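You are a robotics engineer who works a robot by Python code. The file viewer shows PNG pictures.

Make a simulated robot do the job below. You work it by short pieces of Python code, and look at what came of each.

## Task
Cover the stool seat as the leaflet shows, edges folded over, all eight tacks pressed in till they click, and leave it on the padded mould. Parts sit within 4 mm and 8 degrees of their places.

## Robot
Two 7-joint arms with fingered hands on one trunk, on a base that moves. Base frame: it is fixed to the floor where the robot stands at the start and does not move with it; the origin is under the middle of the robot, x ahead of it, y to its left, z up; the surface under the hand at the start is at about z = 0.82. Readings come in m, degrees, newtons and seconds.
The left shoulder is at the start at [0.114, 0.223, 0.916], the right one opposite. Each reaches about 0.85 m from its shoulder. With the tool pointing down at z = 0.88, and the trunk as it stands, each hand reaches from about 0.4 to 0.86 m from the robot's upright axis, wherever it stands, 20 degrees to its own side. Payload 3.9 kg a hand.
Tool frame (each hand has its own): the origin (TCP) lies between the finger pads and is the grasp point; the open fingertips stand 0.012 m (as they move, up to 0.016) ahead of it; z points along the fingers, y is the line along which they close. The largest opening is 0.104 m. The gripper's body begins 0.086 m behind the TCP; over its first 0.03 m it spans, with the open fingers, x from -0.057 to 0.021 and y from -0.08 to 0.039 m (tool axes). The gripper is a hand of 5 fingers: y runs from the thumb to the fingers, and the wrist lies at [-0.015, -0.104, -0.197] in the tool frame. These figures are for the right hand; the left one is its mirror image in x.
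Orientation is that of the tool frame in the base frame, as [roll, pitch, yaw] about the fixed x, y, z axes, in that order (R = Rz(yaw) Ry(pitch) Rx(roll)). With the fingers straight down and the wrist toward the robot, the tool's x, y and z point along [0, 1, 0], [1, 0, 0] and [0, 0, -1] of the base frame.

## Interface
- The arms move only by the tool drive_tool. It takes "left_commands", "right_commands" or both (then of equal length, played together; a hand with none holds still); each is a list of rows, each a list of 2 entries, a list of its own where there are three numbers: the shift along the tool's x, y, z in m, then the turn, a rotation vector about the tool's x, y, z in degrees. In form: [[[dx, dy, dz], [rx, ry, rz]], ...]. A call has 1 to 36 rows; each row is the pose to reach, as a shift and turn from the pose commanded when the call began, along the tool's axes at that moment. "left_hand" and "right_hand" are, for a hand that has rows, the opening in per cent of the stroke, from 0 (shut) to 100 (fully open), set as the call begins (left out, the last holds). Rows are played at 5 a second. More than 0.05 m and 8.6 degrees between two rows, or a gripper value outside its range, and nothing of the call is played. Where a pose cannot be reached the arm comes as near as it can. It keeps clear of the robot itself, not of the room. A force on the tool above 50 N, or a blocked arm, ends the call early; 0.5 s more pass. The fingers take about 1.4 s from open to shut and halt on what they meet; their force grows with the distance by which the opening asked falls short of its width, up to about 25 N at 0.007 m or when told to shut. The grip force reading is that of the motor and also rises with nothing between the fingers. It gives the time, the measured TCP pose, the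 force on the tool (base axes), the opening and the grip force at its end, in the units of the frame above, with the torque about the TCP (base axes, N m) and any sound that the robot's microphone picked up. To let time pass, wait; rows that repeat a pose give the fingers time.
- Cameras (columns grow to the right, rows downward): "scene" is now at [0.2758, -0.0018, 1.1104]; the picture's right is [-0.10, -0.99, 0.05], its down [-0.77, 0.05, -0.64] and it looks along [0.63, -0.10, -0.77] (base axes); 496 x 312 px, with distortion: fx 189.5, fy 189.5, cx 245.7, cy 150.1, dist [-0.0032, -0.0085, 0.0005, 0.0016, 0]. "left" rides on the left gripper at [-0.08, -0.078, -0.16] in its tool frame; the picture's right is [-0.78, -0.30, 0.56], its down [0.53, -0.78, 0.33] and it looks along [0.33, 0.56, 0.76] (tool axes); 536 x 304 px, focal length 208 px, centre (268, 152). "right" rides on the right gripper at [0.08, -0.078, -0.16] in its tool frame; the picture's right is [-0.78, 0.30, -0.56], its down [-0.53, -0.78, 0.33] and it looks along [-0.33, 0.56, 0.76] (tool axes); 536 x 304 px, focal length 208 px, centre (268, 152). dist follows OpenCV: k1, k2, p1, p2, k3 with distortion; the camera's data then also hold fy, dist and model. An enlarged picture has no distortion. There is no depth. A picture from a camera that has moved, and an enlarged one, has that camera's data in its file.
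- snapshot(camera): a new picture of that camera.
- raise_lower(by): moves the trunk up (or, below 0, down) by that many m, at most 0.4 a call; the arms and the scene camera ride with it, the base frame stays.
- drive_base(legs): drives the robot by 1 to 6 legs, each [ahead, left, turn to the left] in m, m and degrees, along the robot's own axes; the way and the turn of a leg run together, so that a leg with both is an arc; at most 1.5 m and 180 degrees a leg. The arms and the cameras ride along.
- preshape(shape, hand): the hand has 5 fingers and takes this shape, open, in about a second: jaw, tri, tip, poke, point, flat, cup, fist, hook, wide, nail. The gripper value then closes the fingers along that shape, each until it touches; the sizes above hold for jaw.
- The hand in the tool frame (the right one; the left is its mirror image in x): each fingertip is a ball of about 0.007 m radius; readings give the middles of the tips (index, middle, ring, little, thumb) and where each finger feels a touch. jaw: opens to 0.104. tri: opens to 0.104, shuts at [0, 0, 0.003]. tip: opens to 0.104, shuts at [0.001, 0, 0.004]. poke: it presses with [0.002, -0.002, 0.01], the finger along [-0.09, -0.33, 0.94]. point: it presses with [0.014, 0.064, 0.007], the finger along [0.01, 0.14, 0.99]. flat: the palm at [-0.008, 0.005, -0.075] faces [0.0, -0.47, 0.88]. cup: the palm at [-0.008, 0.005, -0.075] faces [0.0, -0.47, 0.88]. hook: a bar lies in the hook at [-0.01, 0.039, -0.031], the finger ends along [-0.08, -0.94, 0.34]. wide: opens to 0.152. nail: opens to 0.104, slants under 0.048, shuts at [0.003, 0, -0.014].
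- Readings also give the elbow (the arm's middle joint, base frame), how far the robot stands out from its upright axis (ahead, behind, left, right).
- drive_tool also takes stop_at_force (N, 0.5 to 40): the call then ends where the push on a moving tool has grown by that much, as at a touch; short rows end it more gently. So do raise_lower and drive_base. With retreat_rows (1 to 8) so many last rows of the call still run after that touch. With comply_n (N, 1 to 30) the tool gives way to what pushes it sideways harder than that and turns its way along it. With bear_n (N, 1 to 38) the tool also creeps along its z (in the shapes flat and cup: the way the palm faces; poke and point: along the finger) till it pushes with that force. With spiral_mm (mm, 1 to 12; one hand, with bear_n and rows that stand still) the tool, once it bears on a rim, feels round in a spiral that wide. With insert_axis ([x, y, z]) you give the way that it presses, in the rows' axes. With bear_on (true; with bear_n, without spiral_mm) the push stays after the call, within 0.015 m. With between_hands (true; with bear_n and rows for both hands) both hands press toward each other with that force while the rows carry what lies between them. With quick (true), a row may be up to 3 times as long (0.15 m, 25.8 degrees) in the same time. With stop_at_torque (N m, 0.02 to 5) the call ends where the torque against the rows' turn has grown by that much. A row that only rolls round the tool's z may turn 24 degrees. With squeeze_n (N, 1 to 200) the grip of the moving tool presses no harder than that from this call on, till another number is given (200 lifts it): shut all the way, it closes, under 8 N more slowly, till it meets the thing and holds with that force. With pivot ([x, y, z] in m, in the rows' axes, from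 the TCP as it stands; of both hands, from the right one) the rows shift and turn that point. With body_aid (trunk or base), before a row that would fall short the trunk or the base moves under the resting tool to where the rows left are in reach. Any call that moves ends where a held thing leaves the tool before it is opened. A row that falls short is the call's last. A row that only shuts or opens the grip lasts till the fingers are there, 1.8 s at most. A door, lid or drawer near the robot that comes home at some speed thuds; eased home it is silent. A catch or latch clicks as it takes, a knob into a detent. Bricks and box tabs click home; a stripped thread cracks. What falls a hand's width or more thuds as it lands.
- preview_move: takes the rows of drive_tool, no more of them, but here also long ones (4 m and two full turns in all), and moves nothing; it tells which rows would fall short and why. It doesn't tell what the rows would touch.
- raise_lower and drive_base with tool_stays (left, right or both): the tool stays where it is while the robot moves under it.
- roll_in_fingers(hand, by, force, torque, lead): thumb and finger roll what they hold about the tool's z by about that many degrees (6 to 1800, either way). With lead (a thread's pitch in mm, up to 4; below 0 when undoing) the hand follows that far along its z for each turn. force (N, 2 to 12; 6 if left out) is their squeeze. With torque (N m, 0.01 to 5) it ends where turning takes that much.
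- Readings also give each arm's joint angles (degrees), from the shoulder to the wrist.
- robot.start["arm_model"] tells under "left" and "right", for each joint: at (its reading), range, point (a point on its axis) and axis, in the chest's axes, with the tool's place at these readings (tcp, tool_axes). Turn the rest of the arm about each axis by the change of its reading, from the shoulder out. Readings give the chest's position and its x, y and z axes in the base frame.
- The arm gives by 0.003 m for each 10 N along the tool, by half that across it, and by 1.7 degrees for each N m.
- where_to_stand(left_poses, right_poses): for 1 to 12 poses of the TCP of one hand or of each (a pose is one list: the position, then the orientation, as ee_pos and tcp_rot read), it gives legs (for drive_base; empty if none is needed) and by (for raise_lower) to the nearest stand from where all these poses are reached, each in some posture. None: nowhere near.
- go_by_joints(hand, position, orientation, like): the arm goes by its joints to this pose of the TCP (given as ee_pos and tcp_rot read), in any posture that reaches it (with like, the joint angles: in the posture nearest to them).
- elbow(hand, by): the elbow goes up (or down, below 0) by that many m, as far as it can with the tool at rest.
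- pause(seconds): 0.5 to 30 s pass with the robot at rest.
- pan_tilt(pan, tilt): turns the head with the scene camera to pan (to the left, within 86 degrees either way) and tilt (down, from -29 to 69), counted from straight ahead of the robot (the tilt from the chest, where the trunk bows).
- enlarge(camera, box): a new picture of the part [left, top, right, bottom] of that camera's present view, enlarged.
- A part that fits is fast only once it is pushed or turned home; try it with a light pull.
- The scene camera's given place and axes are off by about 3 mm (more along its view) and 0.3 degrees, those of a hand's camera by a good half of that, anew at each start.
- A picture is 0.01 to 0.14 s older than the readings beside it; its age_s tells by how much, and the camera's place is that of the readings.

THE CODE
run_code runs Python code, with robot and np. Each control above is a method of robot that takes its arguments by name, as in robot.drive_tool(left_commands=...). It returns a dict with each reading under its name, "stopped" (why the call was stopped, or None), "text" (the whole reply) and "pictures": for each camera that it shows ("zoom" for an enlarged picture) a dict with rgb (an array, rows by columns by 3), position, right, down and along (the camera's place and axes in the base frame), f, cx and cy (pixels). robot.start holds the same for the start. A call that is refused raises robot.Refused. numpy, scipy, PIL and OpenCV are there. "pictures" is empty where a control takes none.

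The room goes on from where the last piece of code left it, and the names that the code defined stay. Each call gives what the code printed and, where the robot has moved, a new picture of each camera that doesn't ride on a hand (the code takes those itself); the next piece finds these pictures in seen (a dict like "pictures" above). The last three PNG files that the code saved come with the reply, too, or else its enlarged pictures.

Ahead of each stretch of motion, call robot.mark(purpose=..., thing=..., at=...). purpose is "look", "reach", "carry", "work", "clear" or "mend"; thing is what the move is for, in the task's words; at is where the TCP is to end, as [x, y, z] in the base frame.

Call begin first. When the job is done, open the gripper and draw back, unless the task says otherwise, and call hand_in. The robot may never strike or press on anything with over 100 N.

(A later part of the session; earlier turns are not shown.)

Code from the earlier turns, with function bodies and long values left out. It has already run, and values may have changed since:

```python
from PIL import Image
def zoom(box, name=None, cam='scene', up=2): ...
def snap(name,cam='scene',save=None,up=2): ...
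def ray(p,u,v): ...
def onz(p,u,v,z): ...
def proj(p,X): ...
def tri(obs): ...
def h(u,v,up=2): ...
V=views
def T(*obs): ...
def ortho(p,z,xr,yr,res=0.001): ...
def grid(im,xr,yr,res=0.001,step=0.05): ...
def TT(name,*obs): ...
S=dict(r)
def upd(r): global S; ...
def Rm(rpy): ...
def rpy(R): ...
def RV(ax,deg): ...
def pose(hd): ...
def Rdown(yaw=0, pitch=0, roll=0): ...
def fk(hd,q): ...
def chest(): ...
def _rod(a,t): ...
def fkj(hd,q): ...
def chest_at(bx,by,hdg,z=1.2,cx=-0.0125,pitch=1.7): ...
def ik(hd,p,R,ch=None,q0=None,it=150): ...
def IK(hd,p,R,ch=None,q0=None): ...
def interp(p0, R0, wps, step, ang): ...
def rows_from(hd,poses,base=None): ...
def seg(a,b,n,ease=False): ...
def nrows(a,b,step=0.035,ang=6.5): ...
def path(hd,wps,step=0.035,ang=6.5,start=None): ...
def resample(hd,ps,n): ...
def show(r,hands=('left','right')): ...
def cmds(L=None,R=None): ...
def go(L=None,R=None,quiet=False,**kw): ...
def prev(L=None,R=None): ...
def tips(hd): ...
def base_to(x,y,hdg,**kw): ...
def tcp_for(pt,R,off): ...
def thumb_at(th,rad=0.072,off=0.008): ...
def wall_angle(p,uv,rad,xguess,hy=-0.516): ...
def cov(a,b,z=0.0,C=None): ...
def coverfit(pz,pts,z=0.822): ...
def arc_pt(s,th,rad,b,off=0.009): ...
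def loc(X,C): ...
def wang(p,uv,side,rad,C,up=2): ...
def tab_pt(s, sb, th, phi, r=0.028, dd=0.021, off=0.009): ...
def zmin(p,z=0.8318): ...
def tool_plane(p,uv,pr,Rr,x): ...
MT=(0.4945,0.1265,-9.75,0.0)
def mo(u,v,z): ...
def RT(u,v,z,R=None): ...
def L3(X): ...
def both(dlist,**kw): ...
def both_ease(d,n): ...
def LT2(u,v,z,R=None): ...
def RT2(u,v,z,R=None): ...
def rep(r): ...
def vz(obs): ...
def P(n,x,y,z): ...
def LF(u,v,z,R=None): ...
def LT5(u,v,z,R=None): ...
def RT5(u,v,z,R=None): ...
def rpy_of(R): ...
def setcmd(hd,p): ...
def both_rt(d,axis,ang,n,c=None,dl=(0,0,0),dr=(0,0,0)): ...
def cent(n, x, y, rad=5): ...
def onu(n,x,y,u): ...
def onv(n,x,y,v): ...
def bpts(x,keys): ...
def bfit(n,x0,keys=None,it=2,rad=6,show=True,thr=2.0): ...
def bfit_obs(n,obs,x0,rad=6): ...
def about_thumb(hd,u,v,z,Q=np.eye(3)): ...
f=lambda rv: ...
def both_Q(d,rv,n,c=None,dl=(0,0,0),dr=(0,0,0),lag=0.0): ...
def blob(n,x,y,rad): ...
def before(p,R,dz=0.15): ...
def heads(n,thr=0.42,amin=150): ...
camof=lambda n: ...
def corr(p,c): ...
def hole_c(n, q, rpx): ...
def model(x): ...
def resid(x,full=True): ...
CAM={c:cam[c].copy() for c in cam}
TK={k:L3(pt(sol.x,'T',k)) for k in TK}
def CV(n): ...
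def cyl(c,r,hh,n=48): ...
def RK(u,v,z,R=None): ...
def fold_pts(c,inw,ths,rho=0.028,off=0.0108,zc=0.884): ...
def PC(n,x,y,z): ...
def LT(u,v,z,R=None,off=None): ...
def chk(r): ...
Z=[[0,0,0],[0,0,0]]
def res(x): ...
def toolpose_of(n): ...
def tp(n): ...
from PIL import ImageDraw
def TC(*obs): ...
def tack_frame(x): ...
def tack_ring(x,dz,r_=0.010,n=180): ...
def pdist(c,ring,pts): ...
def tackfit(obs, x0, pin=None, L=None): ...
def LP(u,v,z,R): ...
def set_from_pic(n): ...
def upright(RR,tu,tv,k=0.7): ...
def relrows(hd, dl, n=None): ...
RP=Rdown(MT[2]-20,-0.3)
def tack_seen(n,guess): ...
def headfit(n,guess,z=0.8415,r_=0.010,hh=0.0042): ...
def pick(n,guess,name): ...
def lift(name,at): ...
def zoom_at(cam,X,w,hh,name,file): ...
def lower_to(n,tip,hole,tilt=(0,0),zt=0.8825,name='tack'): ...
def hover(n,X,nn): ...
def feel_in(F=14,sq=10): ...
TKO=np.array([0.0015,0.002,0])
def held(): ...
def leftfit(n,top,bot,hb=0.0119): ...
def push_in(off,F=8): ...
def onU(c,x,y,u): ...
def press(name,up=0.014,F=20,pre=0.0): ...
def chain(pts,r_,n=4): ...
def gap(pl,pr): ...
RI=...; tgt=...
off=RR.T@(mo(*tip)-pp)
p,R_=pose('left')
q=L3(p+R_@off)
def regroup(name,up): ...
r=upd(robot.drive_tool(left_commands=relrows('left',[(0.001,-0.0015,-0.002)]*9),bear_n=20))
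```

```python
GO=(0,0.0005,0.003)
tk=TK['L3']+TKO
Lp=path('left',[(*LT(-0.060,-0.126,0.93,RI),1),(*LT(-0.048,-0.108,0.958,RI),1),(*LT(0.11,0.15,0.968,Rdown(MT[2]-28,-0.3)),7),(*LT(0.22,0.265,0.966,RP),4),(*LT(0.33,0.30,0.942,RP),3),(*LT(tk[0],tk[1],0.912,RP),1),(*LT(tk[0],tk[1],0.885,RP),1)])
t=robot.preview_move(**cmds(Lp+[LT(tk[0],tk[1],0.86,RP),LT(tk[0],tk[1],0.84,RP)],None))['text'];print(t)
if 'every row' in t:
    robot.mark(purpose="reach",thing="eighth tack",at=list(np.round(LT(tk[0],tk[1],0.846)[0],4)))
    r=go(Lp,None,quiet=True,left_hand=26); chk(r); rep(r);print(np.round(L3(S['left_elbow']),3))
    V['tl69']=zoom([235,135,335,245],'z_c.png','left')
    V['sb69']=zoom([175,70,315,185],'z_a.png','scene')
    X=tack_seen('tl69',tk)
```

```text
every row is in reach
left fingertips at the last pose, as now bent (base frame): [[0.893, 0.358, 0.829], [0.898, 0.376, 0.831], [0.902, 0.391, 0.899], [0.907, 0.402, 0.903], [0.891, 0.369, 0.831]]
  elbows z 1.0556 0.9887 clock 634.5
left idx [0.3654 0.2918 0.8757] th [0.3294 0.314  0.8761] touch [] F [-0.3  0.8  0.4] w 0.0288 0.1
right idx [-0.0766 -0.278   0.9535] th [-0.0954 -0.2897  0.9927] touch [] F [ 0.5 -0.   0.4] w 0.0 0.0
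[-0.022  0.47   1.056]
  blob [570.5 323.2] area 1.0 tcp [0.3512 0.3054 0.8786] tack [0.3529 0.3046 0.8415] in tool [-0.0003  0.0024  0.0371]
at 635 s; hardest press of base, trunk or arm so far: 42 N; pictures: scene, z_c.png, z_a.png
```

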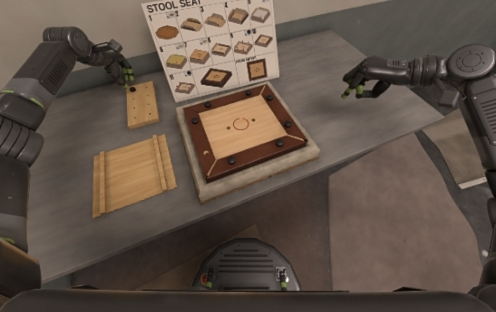

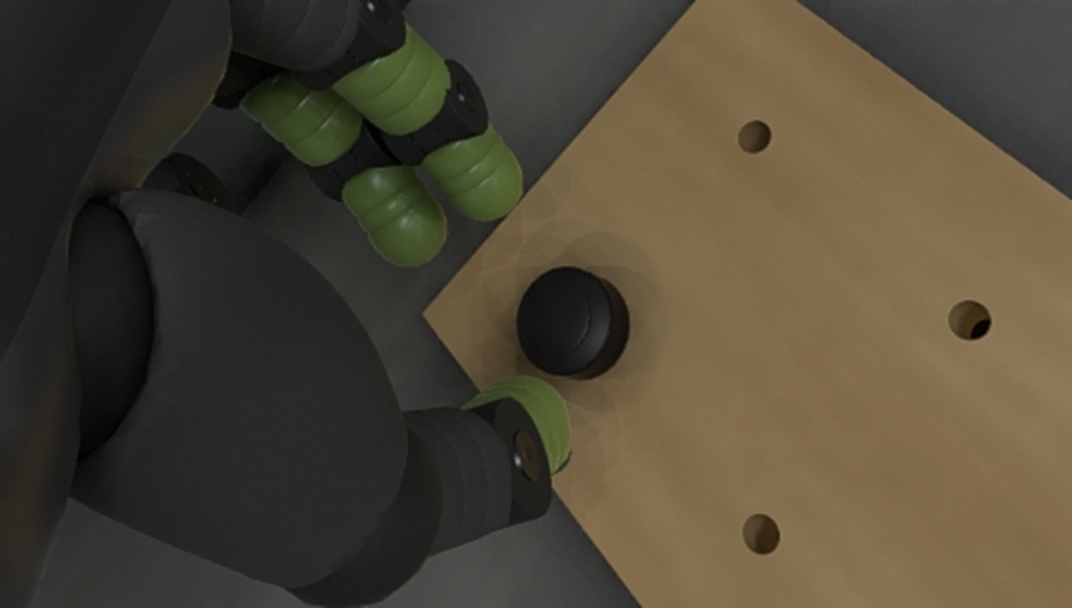

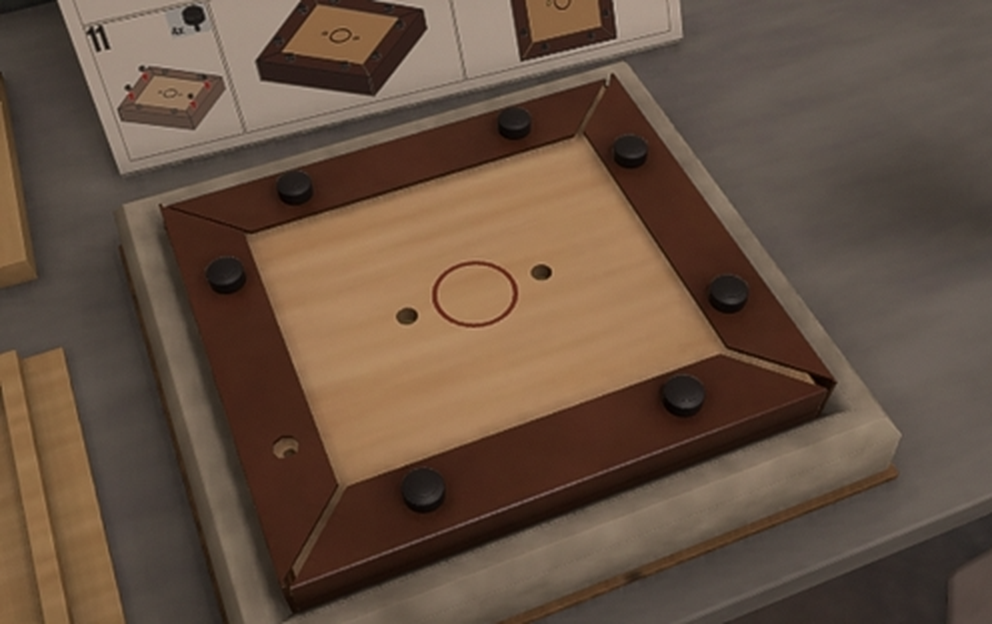

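```python
zoom_at('scene',mo(-0.06,0.122,0.882),30,22,'s69',None)
e=hover('tl69',X,'tl70');ok=False
if np.hypot(e[0]-0.001,e[1]-0.0007)<0.0035 and e[2]>0.0085:
    pick('tl70',tk,'eighth tack');lift('eighth tack',mo(-0.06,0.122,0.905));ok=held()
if ok:
    GO=(0,0,0.003);tgt=(-0.060,0.122);RI=Rdown(MT[2]-60,-0.3)
    Lp=path('left',[(*LT(0.348,0.304,0.912,RP),1),(*LT(0.32,0.297,0.938,RP),1),(*LT(0.18,0.245,0.948,Rdown(MT[2]-35,-0.3)),4),(*LT(-0.02,0.143,0.948,RI),6),(*LT(-0.053,0.126,0.939,RI),1),(*LT(*tgt,0.926,RI),1)])
    t=robot.preview_move(**cmds(Lp+[LT(*tgt,0.89,RI)],None))['text'];print(t)
    if 'every row' in t:
        r=go(L=Lp,quiet=True); chk(r); rep(r)
        V['tl71']=zoom([262,170,312,205],'z_c.png','left')
        zoom_at('right',mo(*tgt,0.900),36,27,'tr71','z_a.png')
        zoom_at('scene',mo(*tgt,0.900),40,28,'s71','z_b.png')
```

```text
scene [206. 153.]
  elbows z 1.0439 0.9862 clock 635.4
  blob [500.2 325.4] area 1.02 tcp [0.3521 0.3022 0.8542] tack [0.3515 0.3049 0.8415] in tool [ 0.0024 -0.0014  0.0127]
  blob [500.2 325.4] shift [ 0.0014 -0.0021  0.0039]
  elbows z 1.0391 0.988 clock 636.4
[[0.3666, 0.291, 0.8457], [0.3735, 0.3075, 0.8459], [0.3305, 0.3131, 0.8455]] [-0.2, -0.2, 7.0]
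  elbows z 1.0416 0.988 clock 637.8
[[0.3621, 0.2937, 0.8462], [0.3672, 0.309, 0.8474], [0.3367, 0.3122, 0.8467]] [-3.0, 1.7, 9.2] 0.0079 [[-0.008, 0.0151, 0.0054], [0.0081, 0.0147, 0.0042], [0.0256, -0.0064, -0.0558], [0.0362, -0.0079, -0.0618], [0.0006, -0.0151, 0.0051]]
  elbows z 1.0574 0.9884 clock 640.3
left idx [0.3622 0.2925 0.8822] th [0.3379 0.3104 0.8817] touch [array([0.3594, 0.2963, 0.8808]), array([0.3635, 0.3081, 0.881 ]), array([0.343 , 0.3103, 0.8804])] F [ 0.2  0.  -0.2] w 0.0099 4.9
right idx [-0.0759 -0.2776  0.953 ] th [-0.0948 -0.2893  0.9922] touch [] F [ 0.1 -0.7 -0.4] w 0.0 0.0
every row is in reach
left fingertips at the last pose, as now bent (base frame): [[0.453, 0.239, 0.889], [0.469, 0.245, 0.889], [0.478, 0.27, 0.956], [0.489, 0.274, 0.962], [0.451, 0.27, 0.889]]
  elbows z 1.0429 0.9854 clock 643.6
left idx [-0.063   0.1038  0.9253] th [-0.0695  0.1324  0.9251] touch [array([-0.0623,  0.1084,  0.9238]), array([-0.0519,  0.1151,  0.9252]), array([-0.0659,  0.128 ,  0.9245])] F [ 0.1  0.8 -0.5] w 0.0088 5.1
right idx [-0.0759 -0.2773  0.9532] th [-0.0947 -0.289   0.9924] touch [] F [ 0.4 -0.4 -1.1] w 0.0 0.1
right [116.  16.]
scene [205. 149.]
at 644 s; hardest press of base, trunk or arm so far: 42 N; pictures: scene, z_c.png, z_a.png, z_b.png
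```

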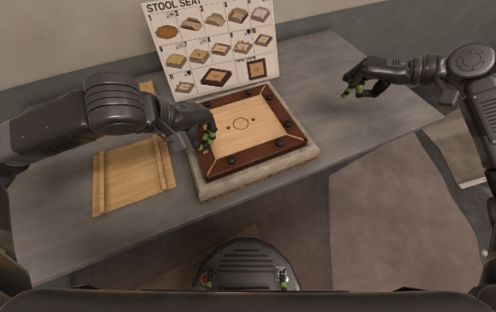

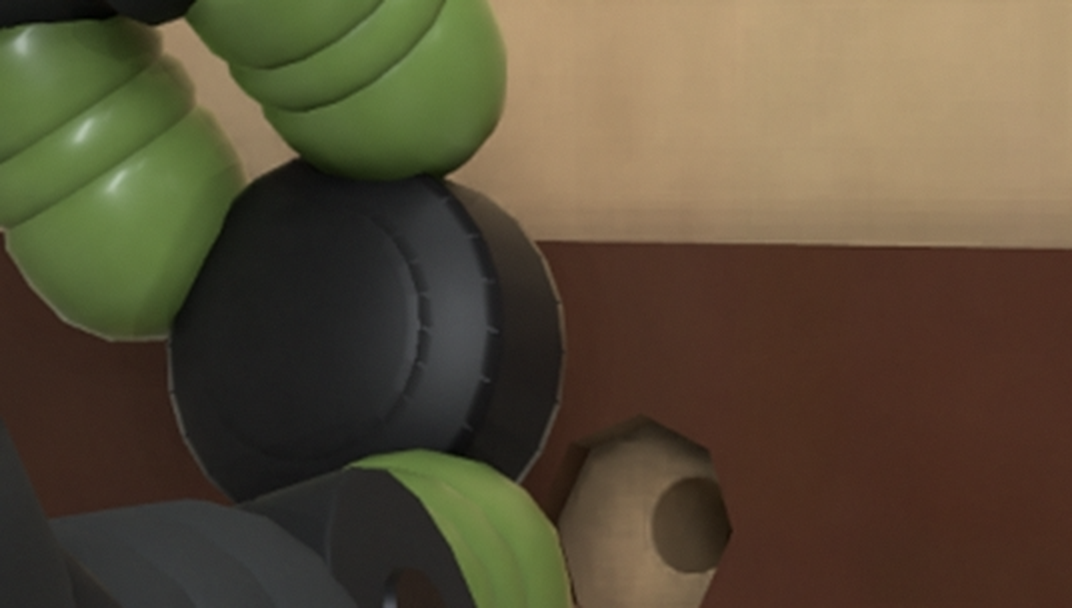

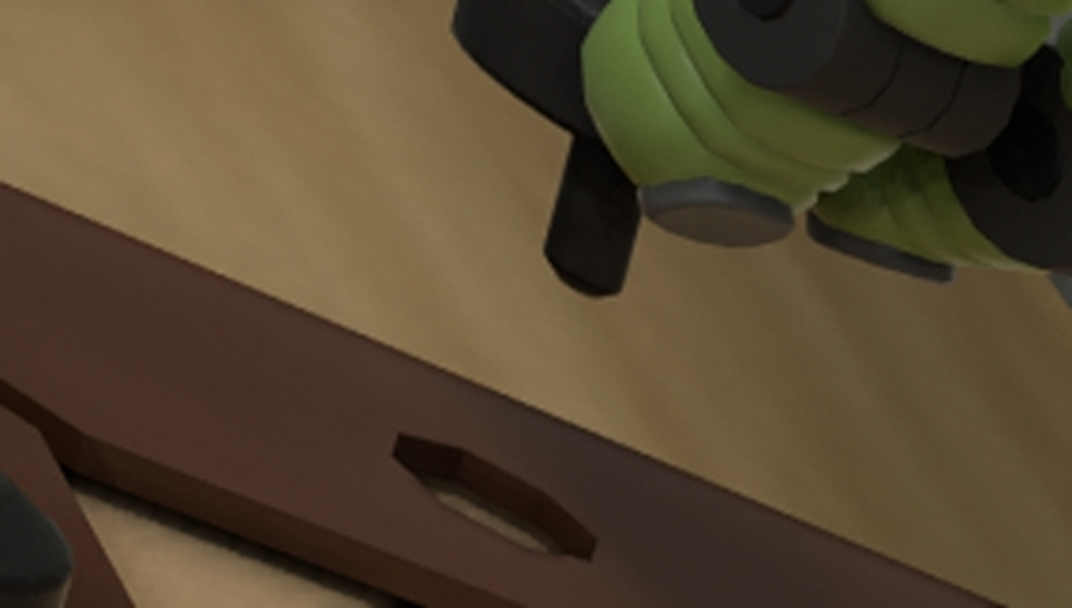

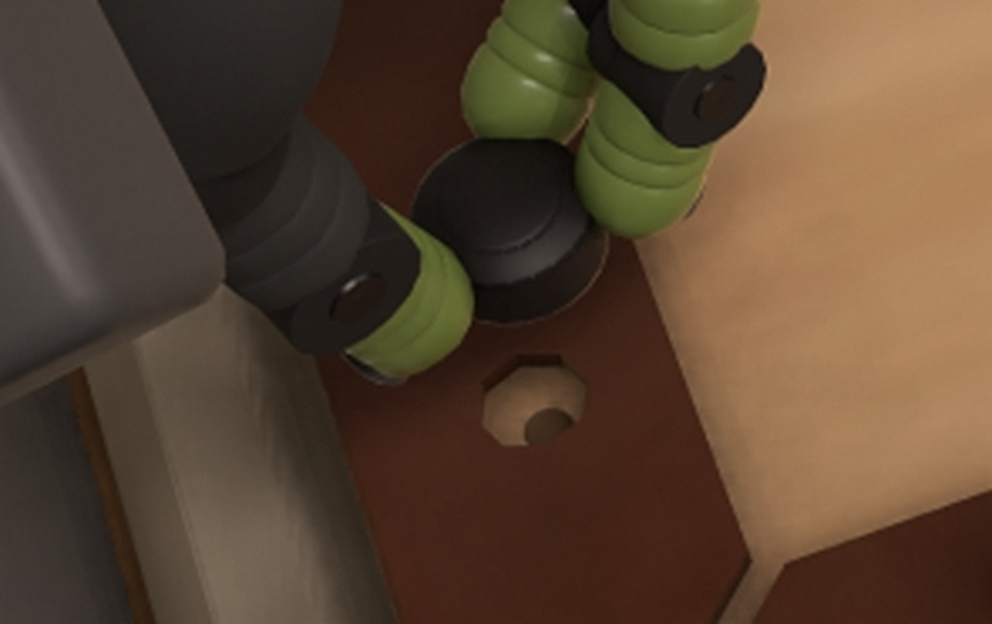

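```python
top=[(167,355),(176,415),(205,470),(236,500),(175,312),(245,186),(300,159),(442,182),(482,238),(499,305),(495,375),(472,435)];bot=[(480,194),(525,230),(555,285),(564,345),(556,408),(528,470)]
x,tip=leftfit('tl71',top,bot)
obs=[('tl71','top',top),('tl71','bot',bot),('s71','bot',[(478,319),(515,324),(555,314),(590,288),(607,252)]),('s71','top',[(413,205),(430,168),(465,144),(560,143),(480,286),(520,282),(560,262),(585,228)])]
x2,tip2=tackfit(obs,tip+[0,0,0.012],L=0.0123)
for z in (0.878,0.8795,0.881): print(z,'board L',PC('tl71',693,523,z)[:2],'S',PC('s71',549,427,z)[:2])
for z in (0.883,0.885): print(z,'flap L',PC('tl71',638,530,z)[:2],'R',PC('tr71',494,496,z)[:2],'S',PC('s71',533,400,z)[:2])
print('pin by R',PC('tr71',586,272,tip[2]))
```

```text
tl71 head [-0.0621  0.1179  0.9169] tilt [-5.2  2.4] tip [-0.061   0.1174  0.9046] in tool [-0.0002  0.0015  0.0241] rms 0.15
head bottom [-0.0654  0.1188  0.9221] tilt [-2.5  1.1] h,L [0.0077 0.0123] pin tip [-0.0648  0.1186  0.9098] rms 0.15
0.878 board L [-0.0614  0.1214] S [-0.0599  0.1219]
0.8795 board L [-0.0622  0.1216] S [-0.0609  0.1219]
0.881 board L [-0.0629  0.1218] S [-0.0619  0.1219]
0.883 flap L [-0.0602  0.1226] R [-0.0578  0.126 ] S [-0.0587  0.1226]
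0.885 flap L [-0.0612  0.1229] R [-0.0597  0.1211] S [-0.0601  0.1226]
pin by R [-0.0593  0.1196  0.9046]
at 644 s; hardest press of base, trunk or arm so far: 42 N; pictures: none, as the robot has not moved
```

```python
pp,RR=tp('tl71');off=RR.T@(mo(*tip)-pp);Rn=upright(RR,-4.2,1.9,k=0.9);setcmd('left',(pp,RR))
pts=[(-0.0610,0.1205,0.898),(-0.0612,0.1215,0.891),(-0.0614,0.1215,0.8855),(-0.0617,0.1215,0.882)]
Lp=[(tcp_for(mo(*q),Rn,off),Rn) for q in pts]
robot.mark(purpose="work",thing="eighth tack into the left flap's near hole",at=list(np.round(Lp[-1][0]-[0,0,0.011],4)))
r=go(L=Lp,quiet=True,stop_at_force=4); chk(r); print('F',S['left_force'],'pin',np.round(L3(pose('left')[0]+pose('left')[1]@off),4))
V['tl72']=zoom([262,170,312,205],'z_c.png','left')
zoom_at('right',mo(*tgt,0.889),36,27,'tr72','z_a.png')
zoom_at('scene',mo(*tgt,0.892),40,28,'s72','z_b.png')
```

```text
elbows z 1.0323 0.985 clock 645.5
F [0.5, -0.1, 0.3] pin [-0.0591  0.1226  0.883 ]
right [114.  21.]
scene [205. 150.]
at 646 s; hardest press of base, trunk or arm so far: 42 N; pictures: scene, z_c.png, z_a.png, z_b.png
```

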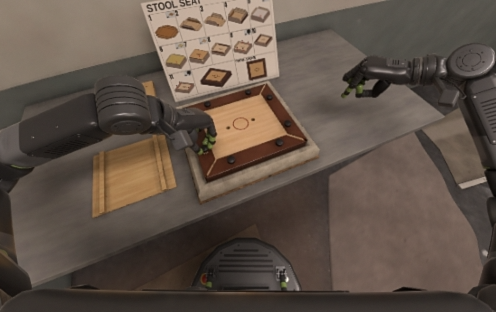

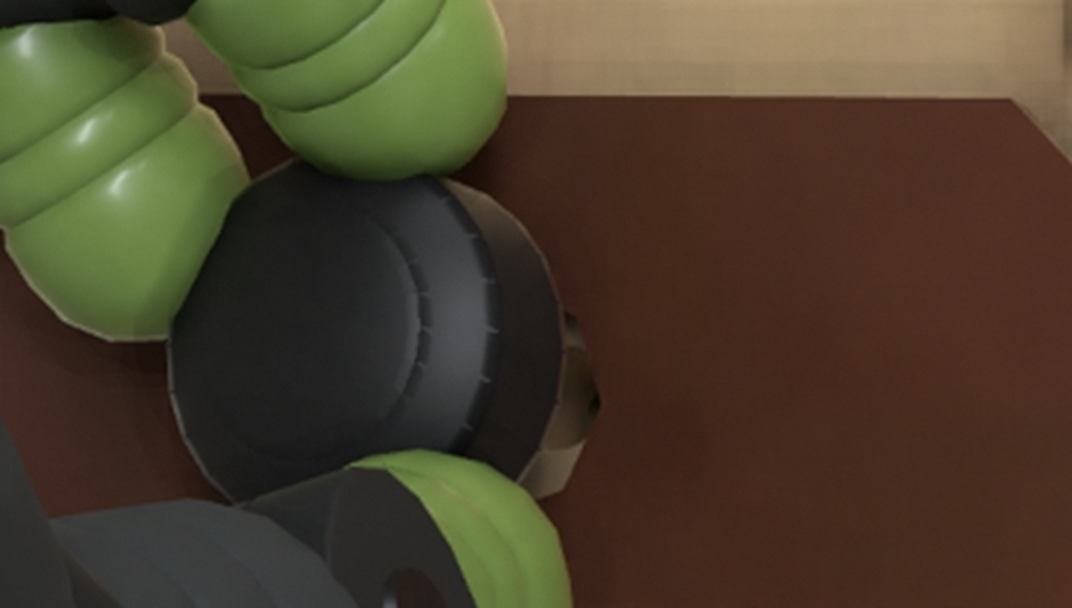

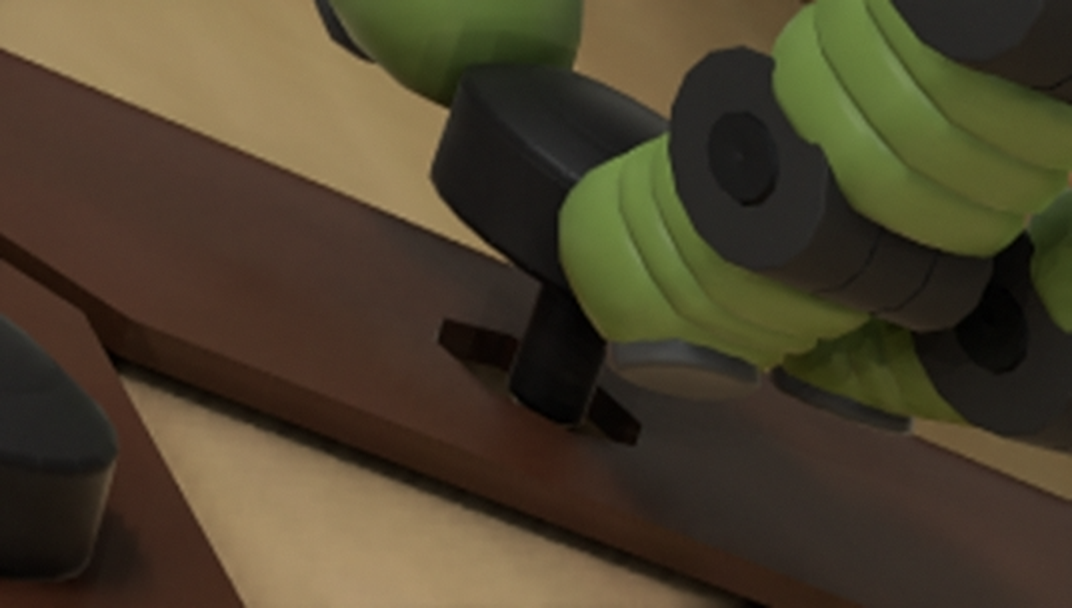

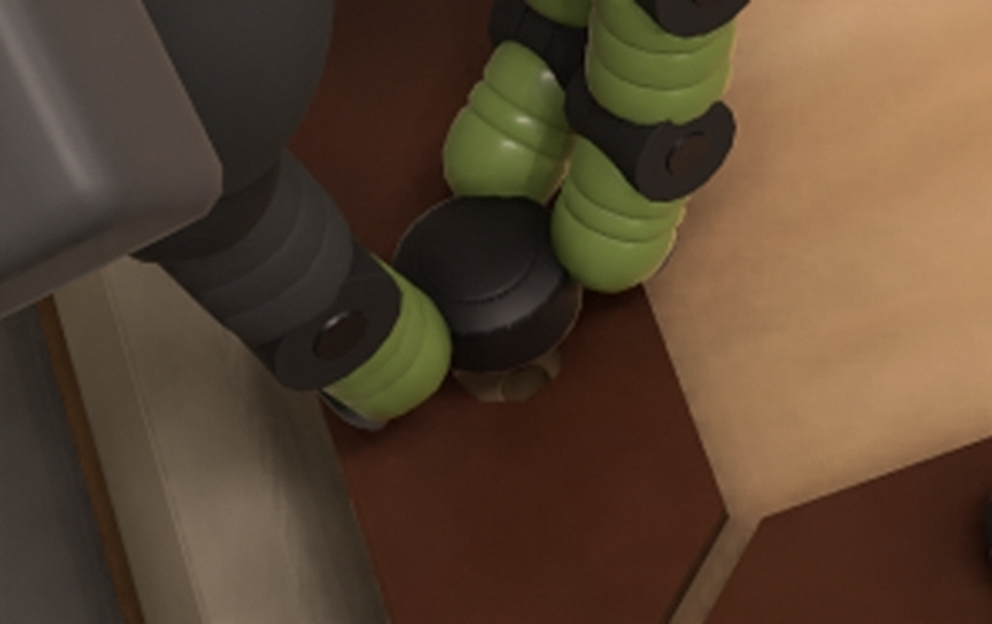

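```python
x,tip=leftfit('tl72',top,bot)
print('board L',[PC('tl72',560,397,z)[:2].tolist() for z in (0.878,0.8795)],'flap vertex now',PC('tl72',601,403,0.8835)[:2],'before',PC('tl71',733,530,0.8835)[:2])
print('board S',PC('s72',524,382,0.879)[:2])
print('R: pin',PC('tr72',548,402,tip[2])[:2],'flap',PC('tr72',538,381,0.8842)[:2])
obs=[('tl72','top',top),('tl72','bot',bot),('s72','bot',[(458,367),(495,372),(535,358),(565,333),(581,298)]),('s72','top',[(395,258),(410,225),(445,200),(535,199),(460,334),(500,330),(538,310),(560,278)]),('tr72','bot',[(431,178),(445,205),(490,245),(540,280)]),('tr72','top',[(462,80),(480,110),(520,150),(565,180),(575,72),(640,102)])]
x2,tip2=tackfit(obs,tip+[0,0,0.012],L=0.0123)
```

```text
tl72 head [-0.0586  0.1219  0.8952] tilt [-1.8  0.9] tip [-0.0582  0.1217  0.883 ] in tool [-0.0002  0.0015  0.0241] rms 0.15
board L [[-0.0604, 0.1216], [-0.0611, 0.1218]] flap vertex now [-0.0657  0.1224] before [-0.067   0.1223]
board S [-0.0603  0.1221]
R: pin [-0.058   0.1228] flap [-0.059   0.1229]
head bottom [-0.0587  0.1221  0.8954] tilt [-2.4 -1. ] h,L [0.0085 0.0123] pin tip [-0.0581  0.1223  0.8832] rms 0.13
at 646 s; hardest press of base, trunk or arm so far: 42 N; pictures: none, as the robot has not moved
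```

```python
r=upd(robot.drive_tool(left_commands=relrows('left',[(-0.0018,-0.0001,-0.0003),(-0.0027,-0.0002,-0.0015)]))); chk(r)
V['tl73']=zoom([262,170,312,205],None,'left');zoom_at('scene',mo(*tgt,0.892),40,28,'s73','z_b.png')
r=upd(robot.drive_tool(left_commands=relrows('left',[(0.0001,0,-0.002),(0.0002,0,-0.004)]+[(0.0004,-0.0002,-0.004)]*4),left_hand=0,squeeze_n=9,bear_n=12)); chk(r)
p,R_=pose('left');q=L3(p+R_@off);print('pin',np.round(q,4),'F',S['left_force'],'w',S['left_width'],'balls z',np.round(tips('left')[[0,1,4],2],4));rep(r)
zoom_at('right',mo(*tgt,0.889),36,27,'tr74','z_a.png')
zoom_at('scene',mo(*tgt,0.892),40,28,'s74','z_c.png')
```

```text
elbows z 1.0362 0.985 clock 646.4
scene [205. 150.]
  elbows z 1.0303 0.9868 clock 647.8
pin [-0.0612  0.1215  0.8743] F [0.5, -0.7, 9.6] w 0.0098 balls z [0.8939 0.8932 0.8951]
left idx [-0.0616  0.1063  0.8939] th [-0.0673  0.136   0.8951] touch [array([-0.0612,  0.1117,  0.894 ]), array([-0.0502,  0.1177,  0.8936]), array([-0.0645,  0.131 ,  0.8962])] F [ 0.6 -0.6  9.6] w 0.0098 9.2
right idx [-0.0769 -0.2781  0.9539] th [-0.0957 -0.2898  0.9931] touch [] F [ 0.3 -0.8  0.1] w 0.0 0.1
right [115.  21.]
scene [205. 150.]
at 648 s; hardest press of base, trunk or arm so far: 42 N; pictures: scene, z_b.png, z_a.png, z_c.png
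```

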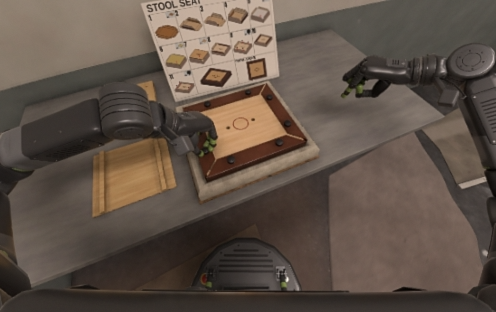

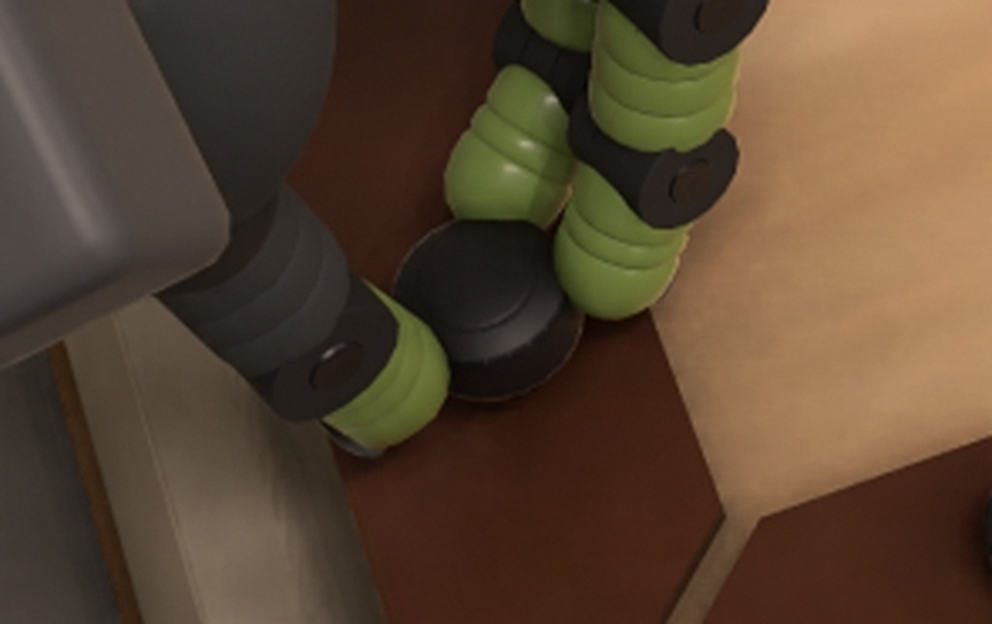

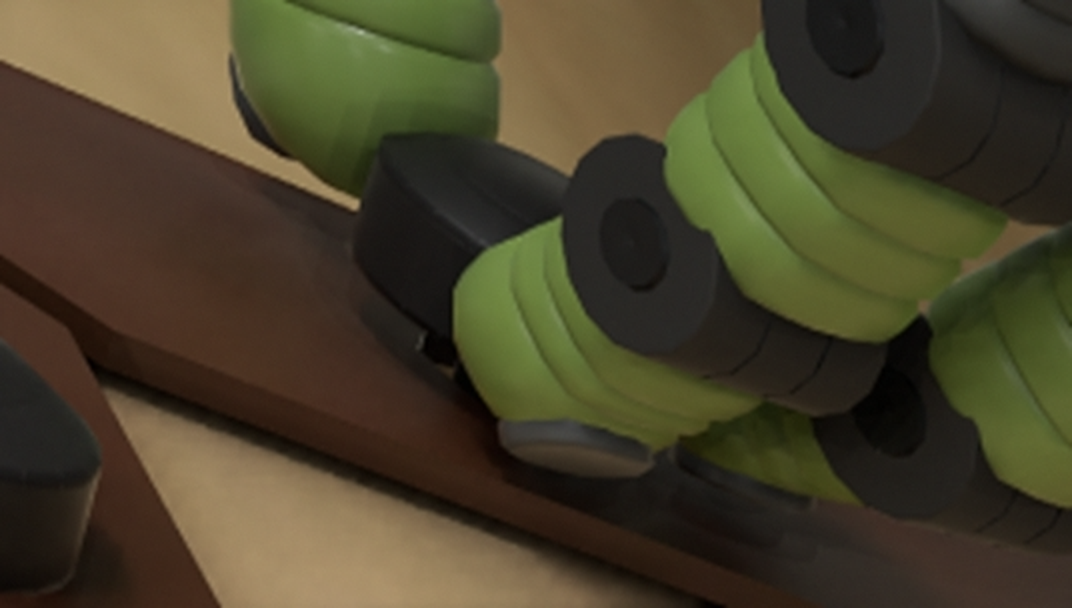

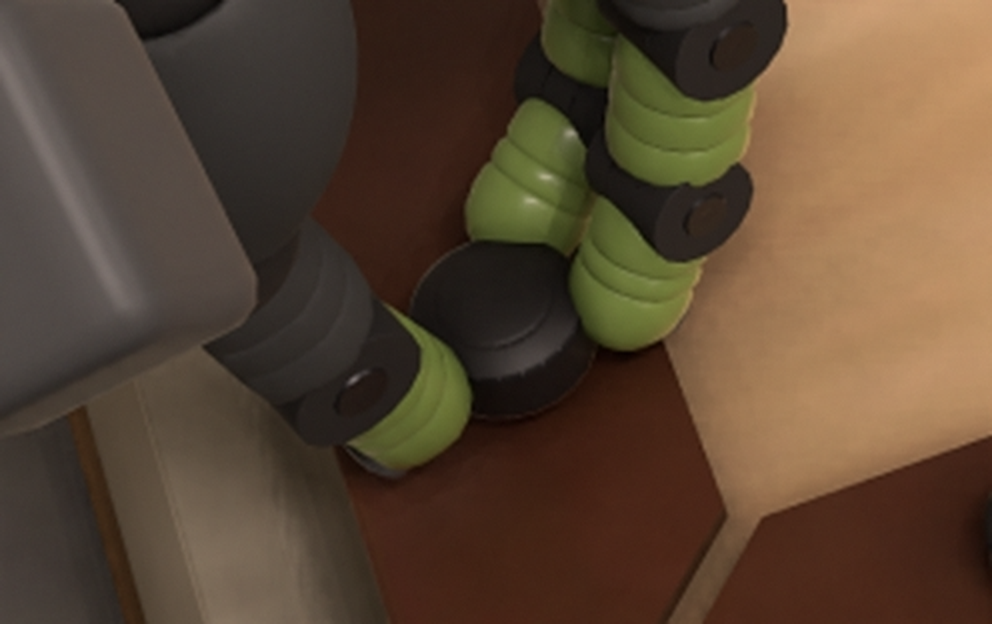

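```python
r=upd(robot.drive_tool(left_commands=[Z]*3,left_hand=0,squeeze_n=12,bear_n=14)); chk(r)
p,R_=pose('left');q=L3(p+R_@off);print('pin',np.round(q,4),'F',S['left_force'],'w',S['left_width'],'balls z',np.round(tips('left')[[0,1,4],2],4))
regroup("eighth tack pressed home",0.022)
zoom_at('right',mo(*tgt,0.892),36,27,'tr75','z_a.png')
zoom_at('scene',mo(*tgt,0.895),30,22,'s75','z_b.png')
```

```text
elbows z 1.0295 0.9868 clock 648.8
pin [-0.062   0.122   0.8734] F [-0.9, -0.1, 13.9] w 0.0086 balls z [0.8931 0.8928 0.8947]
  elbows z 1.039 0.9852 clock 650.1
  up [[-0.0586, 0.1044, 0.9092], [-0.0433, 0.1138, 0.9081], [-0.0682, 0.1405, 0.9116]] [0.1, 0.0, -0.2] 0.0219
  elbows z 1.039 0.9852 clock 651.7
  shut [[-0.0637, 0.115, 0.9096], [-0.0502, 0.1263, 0.9091], [-0.0622, 0.1259, 0.9125]] [-0.3, 0.6, -0.4] [[-0.0083, 0.0056, 0.0041], [0.009, 0.0026, 0.0041], [0.025, -0.0066, -0.0569], [0.0358, -0.0082, -0.0629], [-0.0017, -0.0033, 0.0015]]
right [116.  19.]
scene [205. 150.]
at 652 s; hardest press of base, trunk or arm so far: 42 N; pictures: scene, z_a.png, z_b.png
```

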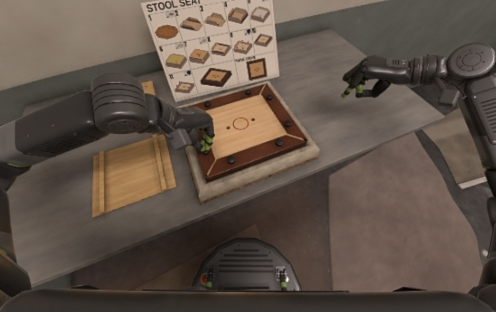

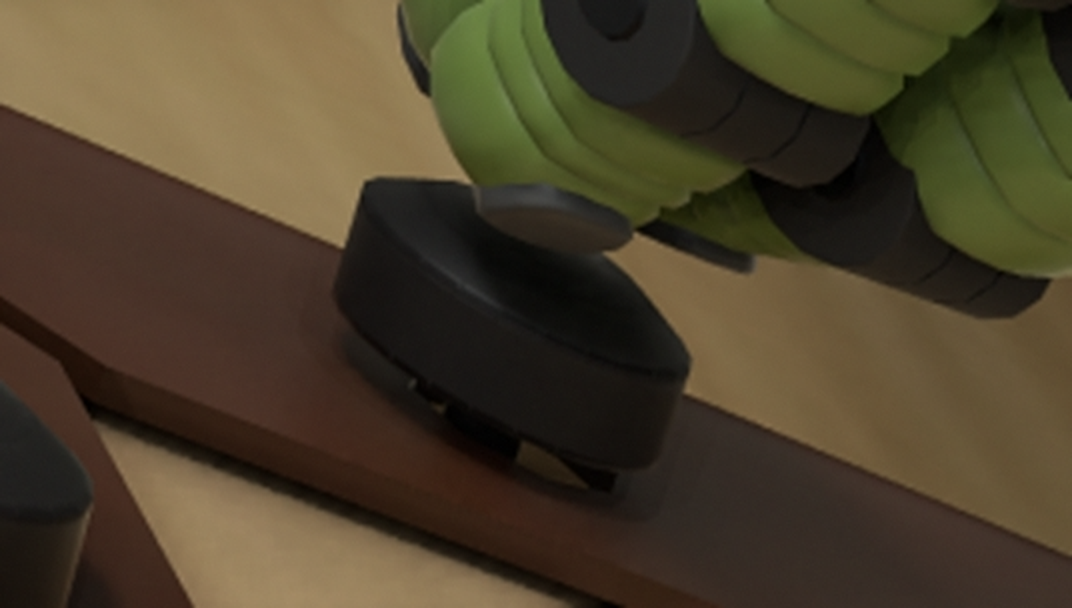

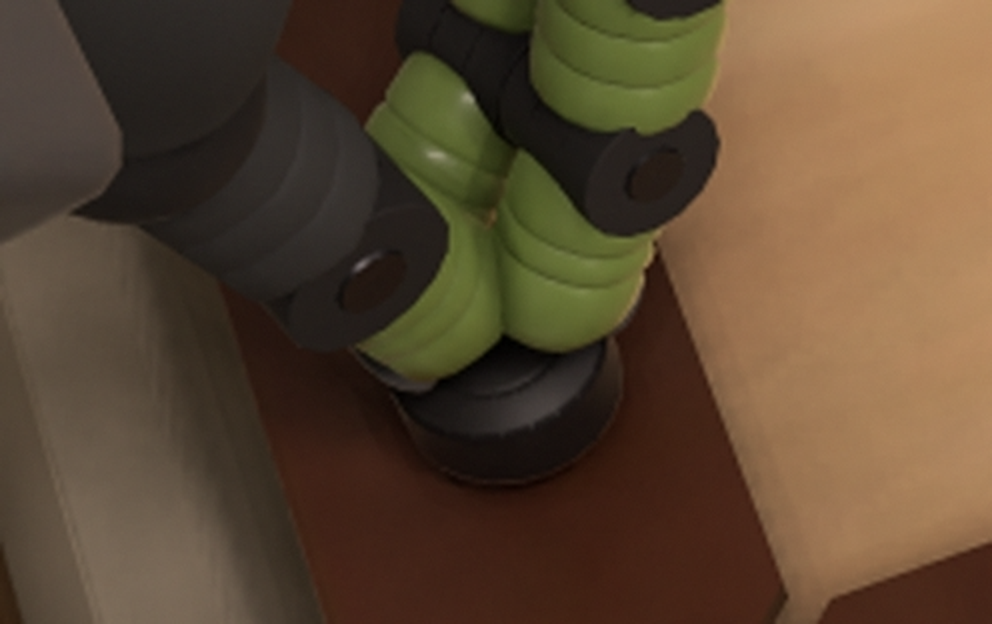

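```python
r=upd(robot.drive_tool(left_commands=relrows('left',[(0.002,-0.0025,-0.003)]*9),bear_n=20)); chk(r); rep(r);print(S['left_fingertips'],r.get('left_mean force'))
zoom_at('right',mo(*tgt,0.892),36,27,'tr76','z_a.png')
```

```text
>> heard: snap
  elbows z 1.0282 0.9843 clock 653.6
left idx [-0.064   0.1123  0.9006] th [-0.0608  0.1231  0.9017] touch [array([-0.0621,  0.1219,  0.8967])] F [ 0.3  2.8 20.4] w 0.0 14.2
right idx [-0.0791 -0.2781  0.9534] th [-0.0981 -0.29    0.9925] touch [] F [-0.9  0.4  0.7] w 0.0 0.0
[[-0.0085, 0.0054, 0.0032], [0.0075, 0.0008, 0.0024], [0.0247, -0.0043, -0.0652], [0.0364, -0.0051, -0.0708], [-0.0004, -0.0024, 0.0022]] [-0.04, 2.31, 16.77]
right [116.  20.]
at 654 s; hardest press of base, trunk or arm so far: 42 N; pictures: scene, z_a.png
```

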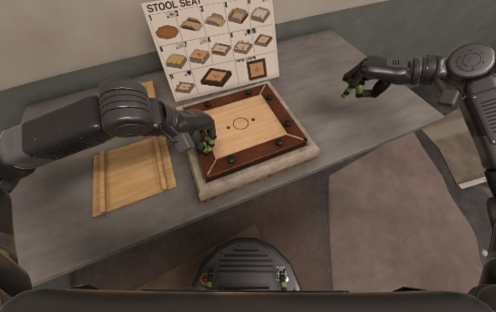

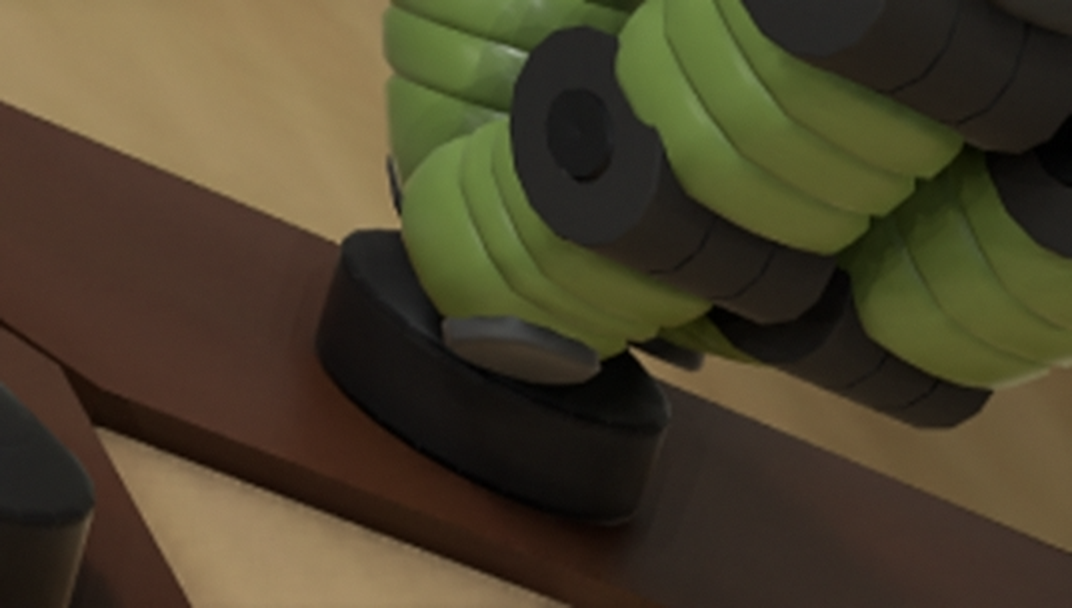

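```python
RE=Rdown(MT[2]-50,0)
robot.mark(purpose="clear",thing="stool seat",at=list(np.round(LT(-0.07,0.28,1.0,RE)[0],4)))
Lp=path('left',[(*LT(-0.061,0.122,0.93,RI),1),(*LT(-0.061,0.13,0.962,RI),1),(*LT(-0.063,0.17,0.992,RI),2),(*LT(-0.07,0.28,1.005,RE),5)])
t=robot.preview_move(**cmds(Lp,None))['text'];print(t[:60])
r=go(L=Lp,quiet=True,left_hand=100,squeeze_n=200); chk(r); rep(r)
V['sb80']=zoom([175,70,325,205],'z_a.png','scene')
snap('lh80','left','z_b.png',2)
snap('rh80','right','z_c.png',2)
```

```text
left hand would fall short: row 8, 9 (row 8: joint 4 at its 
  >> left hand out of reach, approached as far as the arm can: row 8 (row 8: joint 4 at its end (1 is at the shoulder); short by 0.023 m and 2.0 degrees)
  elbows z 1.0996 0.9854 clock 655.6
left idx [-0.0397  0.1842  0.9908] th [-0.1006  0.2829  0.9942] touch [] F [-0.7 -0.2  0.9] w 0.103 0.1
right idx [-0.0774 -0.2779  0.953 ] th [-0.0963 -0.2897  0.9922] touch [] F [-0.3  0.4 -0.4] w 0.0 0.0
at 656 s; hardest press of base, trunk or arm so far: 42 N; pictures: scene, z_a.png, z_b.png, z_c.png
```

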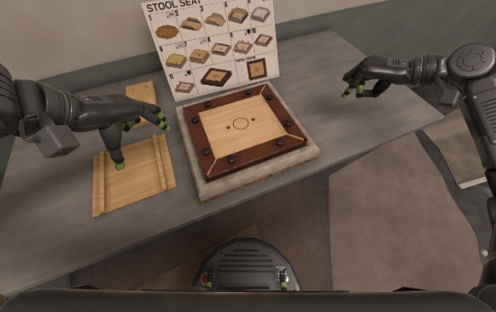

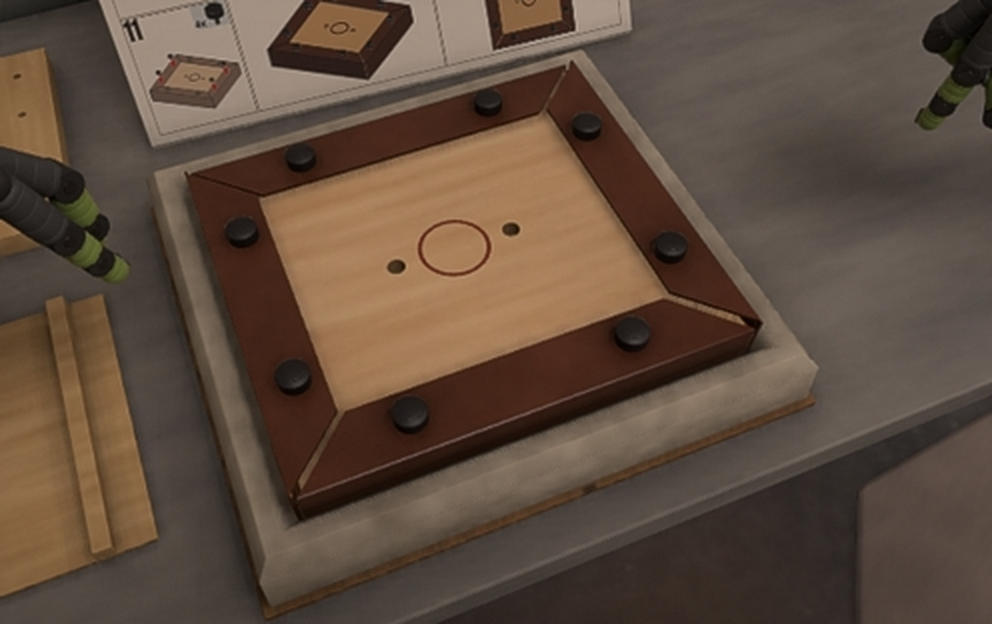

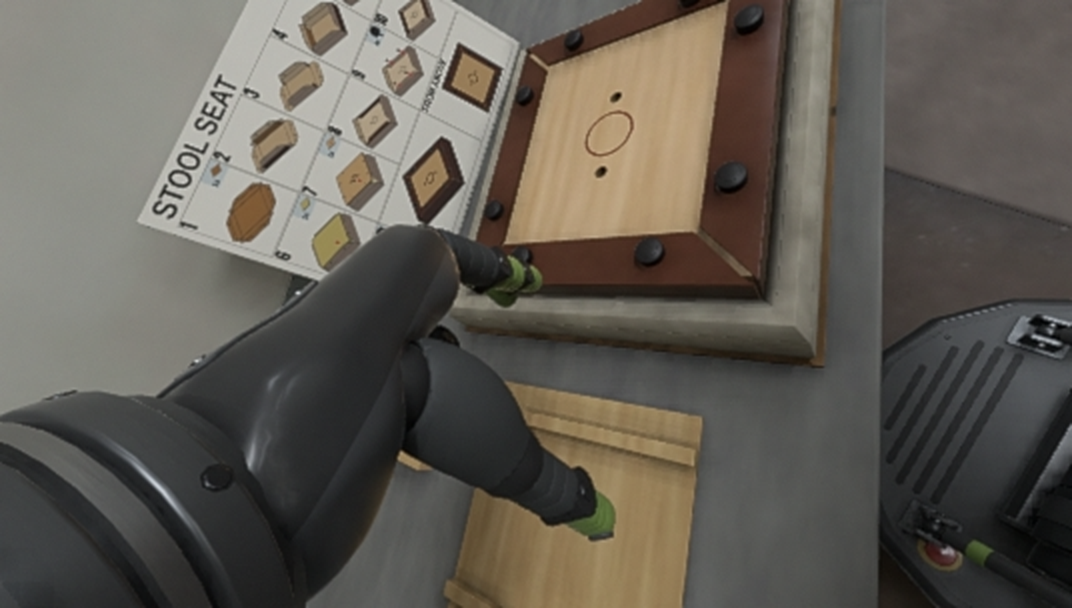

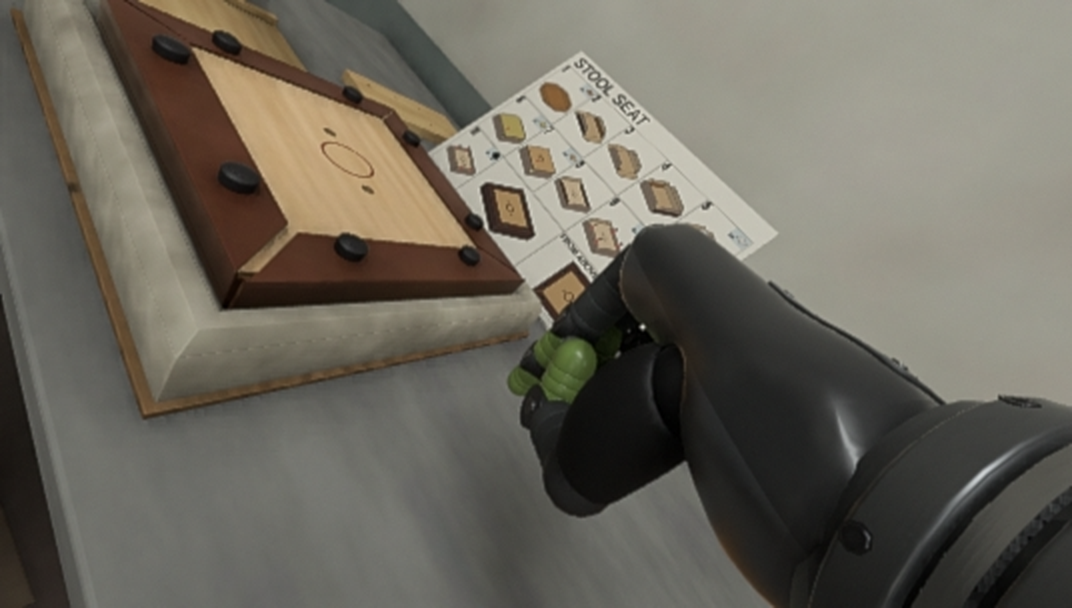

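```python
HP=dict(NL=(-0.110,0.068),NR=(-0.110,-0.072),FL=(0.110,0.068),FR=(0.110,-0.072),LN=(-0.061,0.122),LF=(0.060,0.122),RN=(-0.060,-0.126),RF=(0.060,-0.126))
cr=corr(robot.snapshot(camera='right')['pictures']['right'],CAM['r'])
sheet=Image.new('RGB',(4*400,2*300))
for i,(k,(u_,v_)) in enumerate(HP.items()):
    X_=mo(u_,v_,0.887);q=proj(cr,X_)[0];dist=(X_-cr['position'])@cr['along'];w_=int(np.clip(207*0.05/dist,18,60));h_=int(w_*0.6)
    x0=int(np.clip(q[0]-w_/2,0,536-w_));y0=int(np.clip(q[1]-h_/2,0,304-h_))
    p=robot.enlarge(camera='right',box=[x0,y0,x0+w_,y0+h_])['pictures']['zoom'];V['trf'+k]=p
    im=Image.fromarray(p['rgb']);im=im.crop((65,0,470,304)).resize((400,300));ImageDraw.Draw(im).text((5,5),k,fill=(255,255,0));sheet.paste(im,((i%4)*400,(i//4)*300))
sheet.save('z_a.png')
c=CV('sb80')
for k,q in dict(FL=(301,152),FR=(488,97),RF=(587,121),RN=(671,242),NR=(634,330),NL=(410,411),LN=(292,373),LF=(241,228)).items(): print(k,PC('sb80',*q,0.892)[:2])
print('vents',PC('sb80',396,266,0.879),PC('sb80',511,229,0.879))
print('cover corners',[PC('sb80',*q,0.883)[:2].tolist() for q in ((187,175),(572,63),(761,322),(295,503))])
print('mould base corners',[PC('sb80',*q,0.822)[:2].tolist() for q in ((267,617),(814,403))])
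zoom([205,40,285,95],'z_b.png','scene')
```

```text
FL [0.1109 0.0668]
FR [ 0.1116 -0.0729]
RF [ 0.0609 -0.127 ]
RN [-0.0598 -0.1264]
NR [-0.111 -0.073]
NL [-0.1114  0.0679]
LN [-0.0612  0.122 ]
LF [0.0592 0.122 ]
vents [0.0007 0.0378 0.879 ] [ 0.0005 -0.0427  0.879 ]
cover corners [[0.1303, 0.1446], [0.1314, -0.15], [-0.1305, -0.1505], [-0.1358, 0.1433]]
mould base corners [[-0.1669, 0.1808], [-0.1679, -0.1852]]
at 656 s; hardest press of base, trunk or arm so far: 42 N; pictures: z_a.png, z_b.png
```

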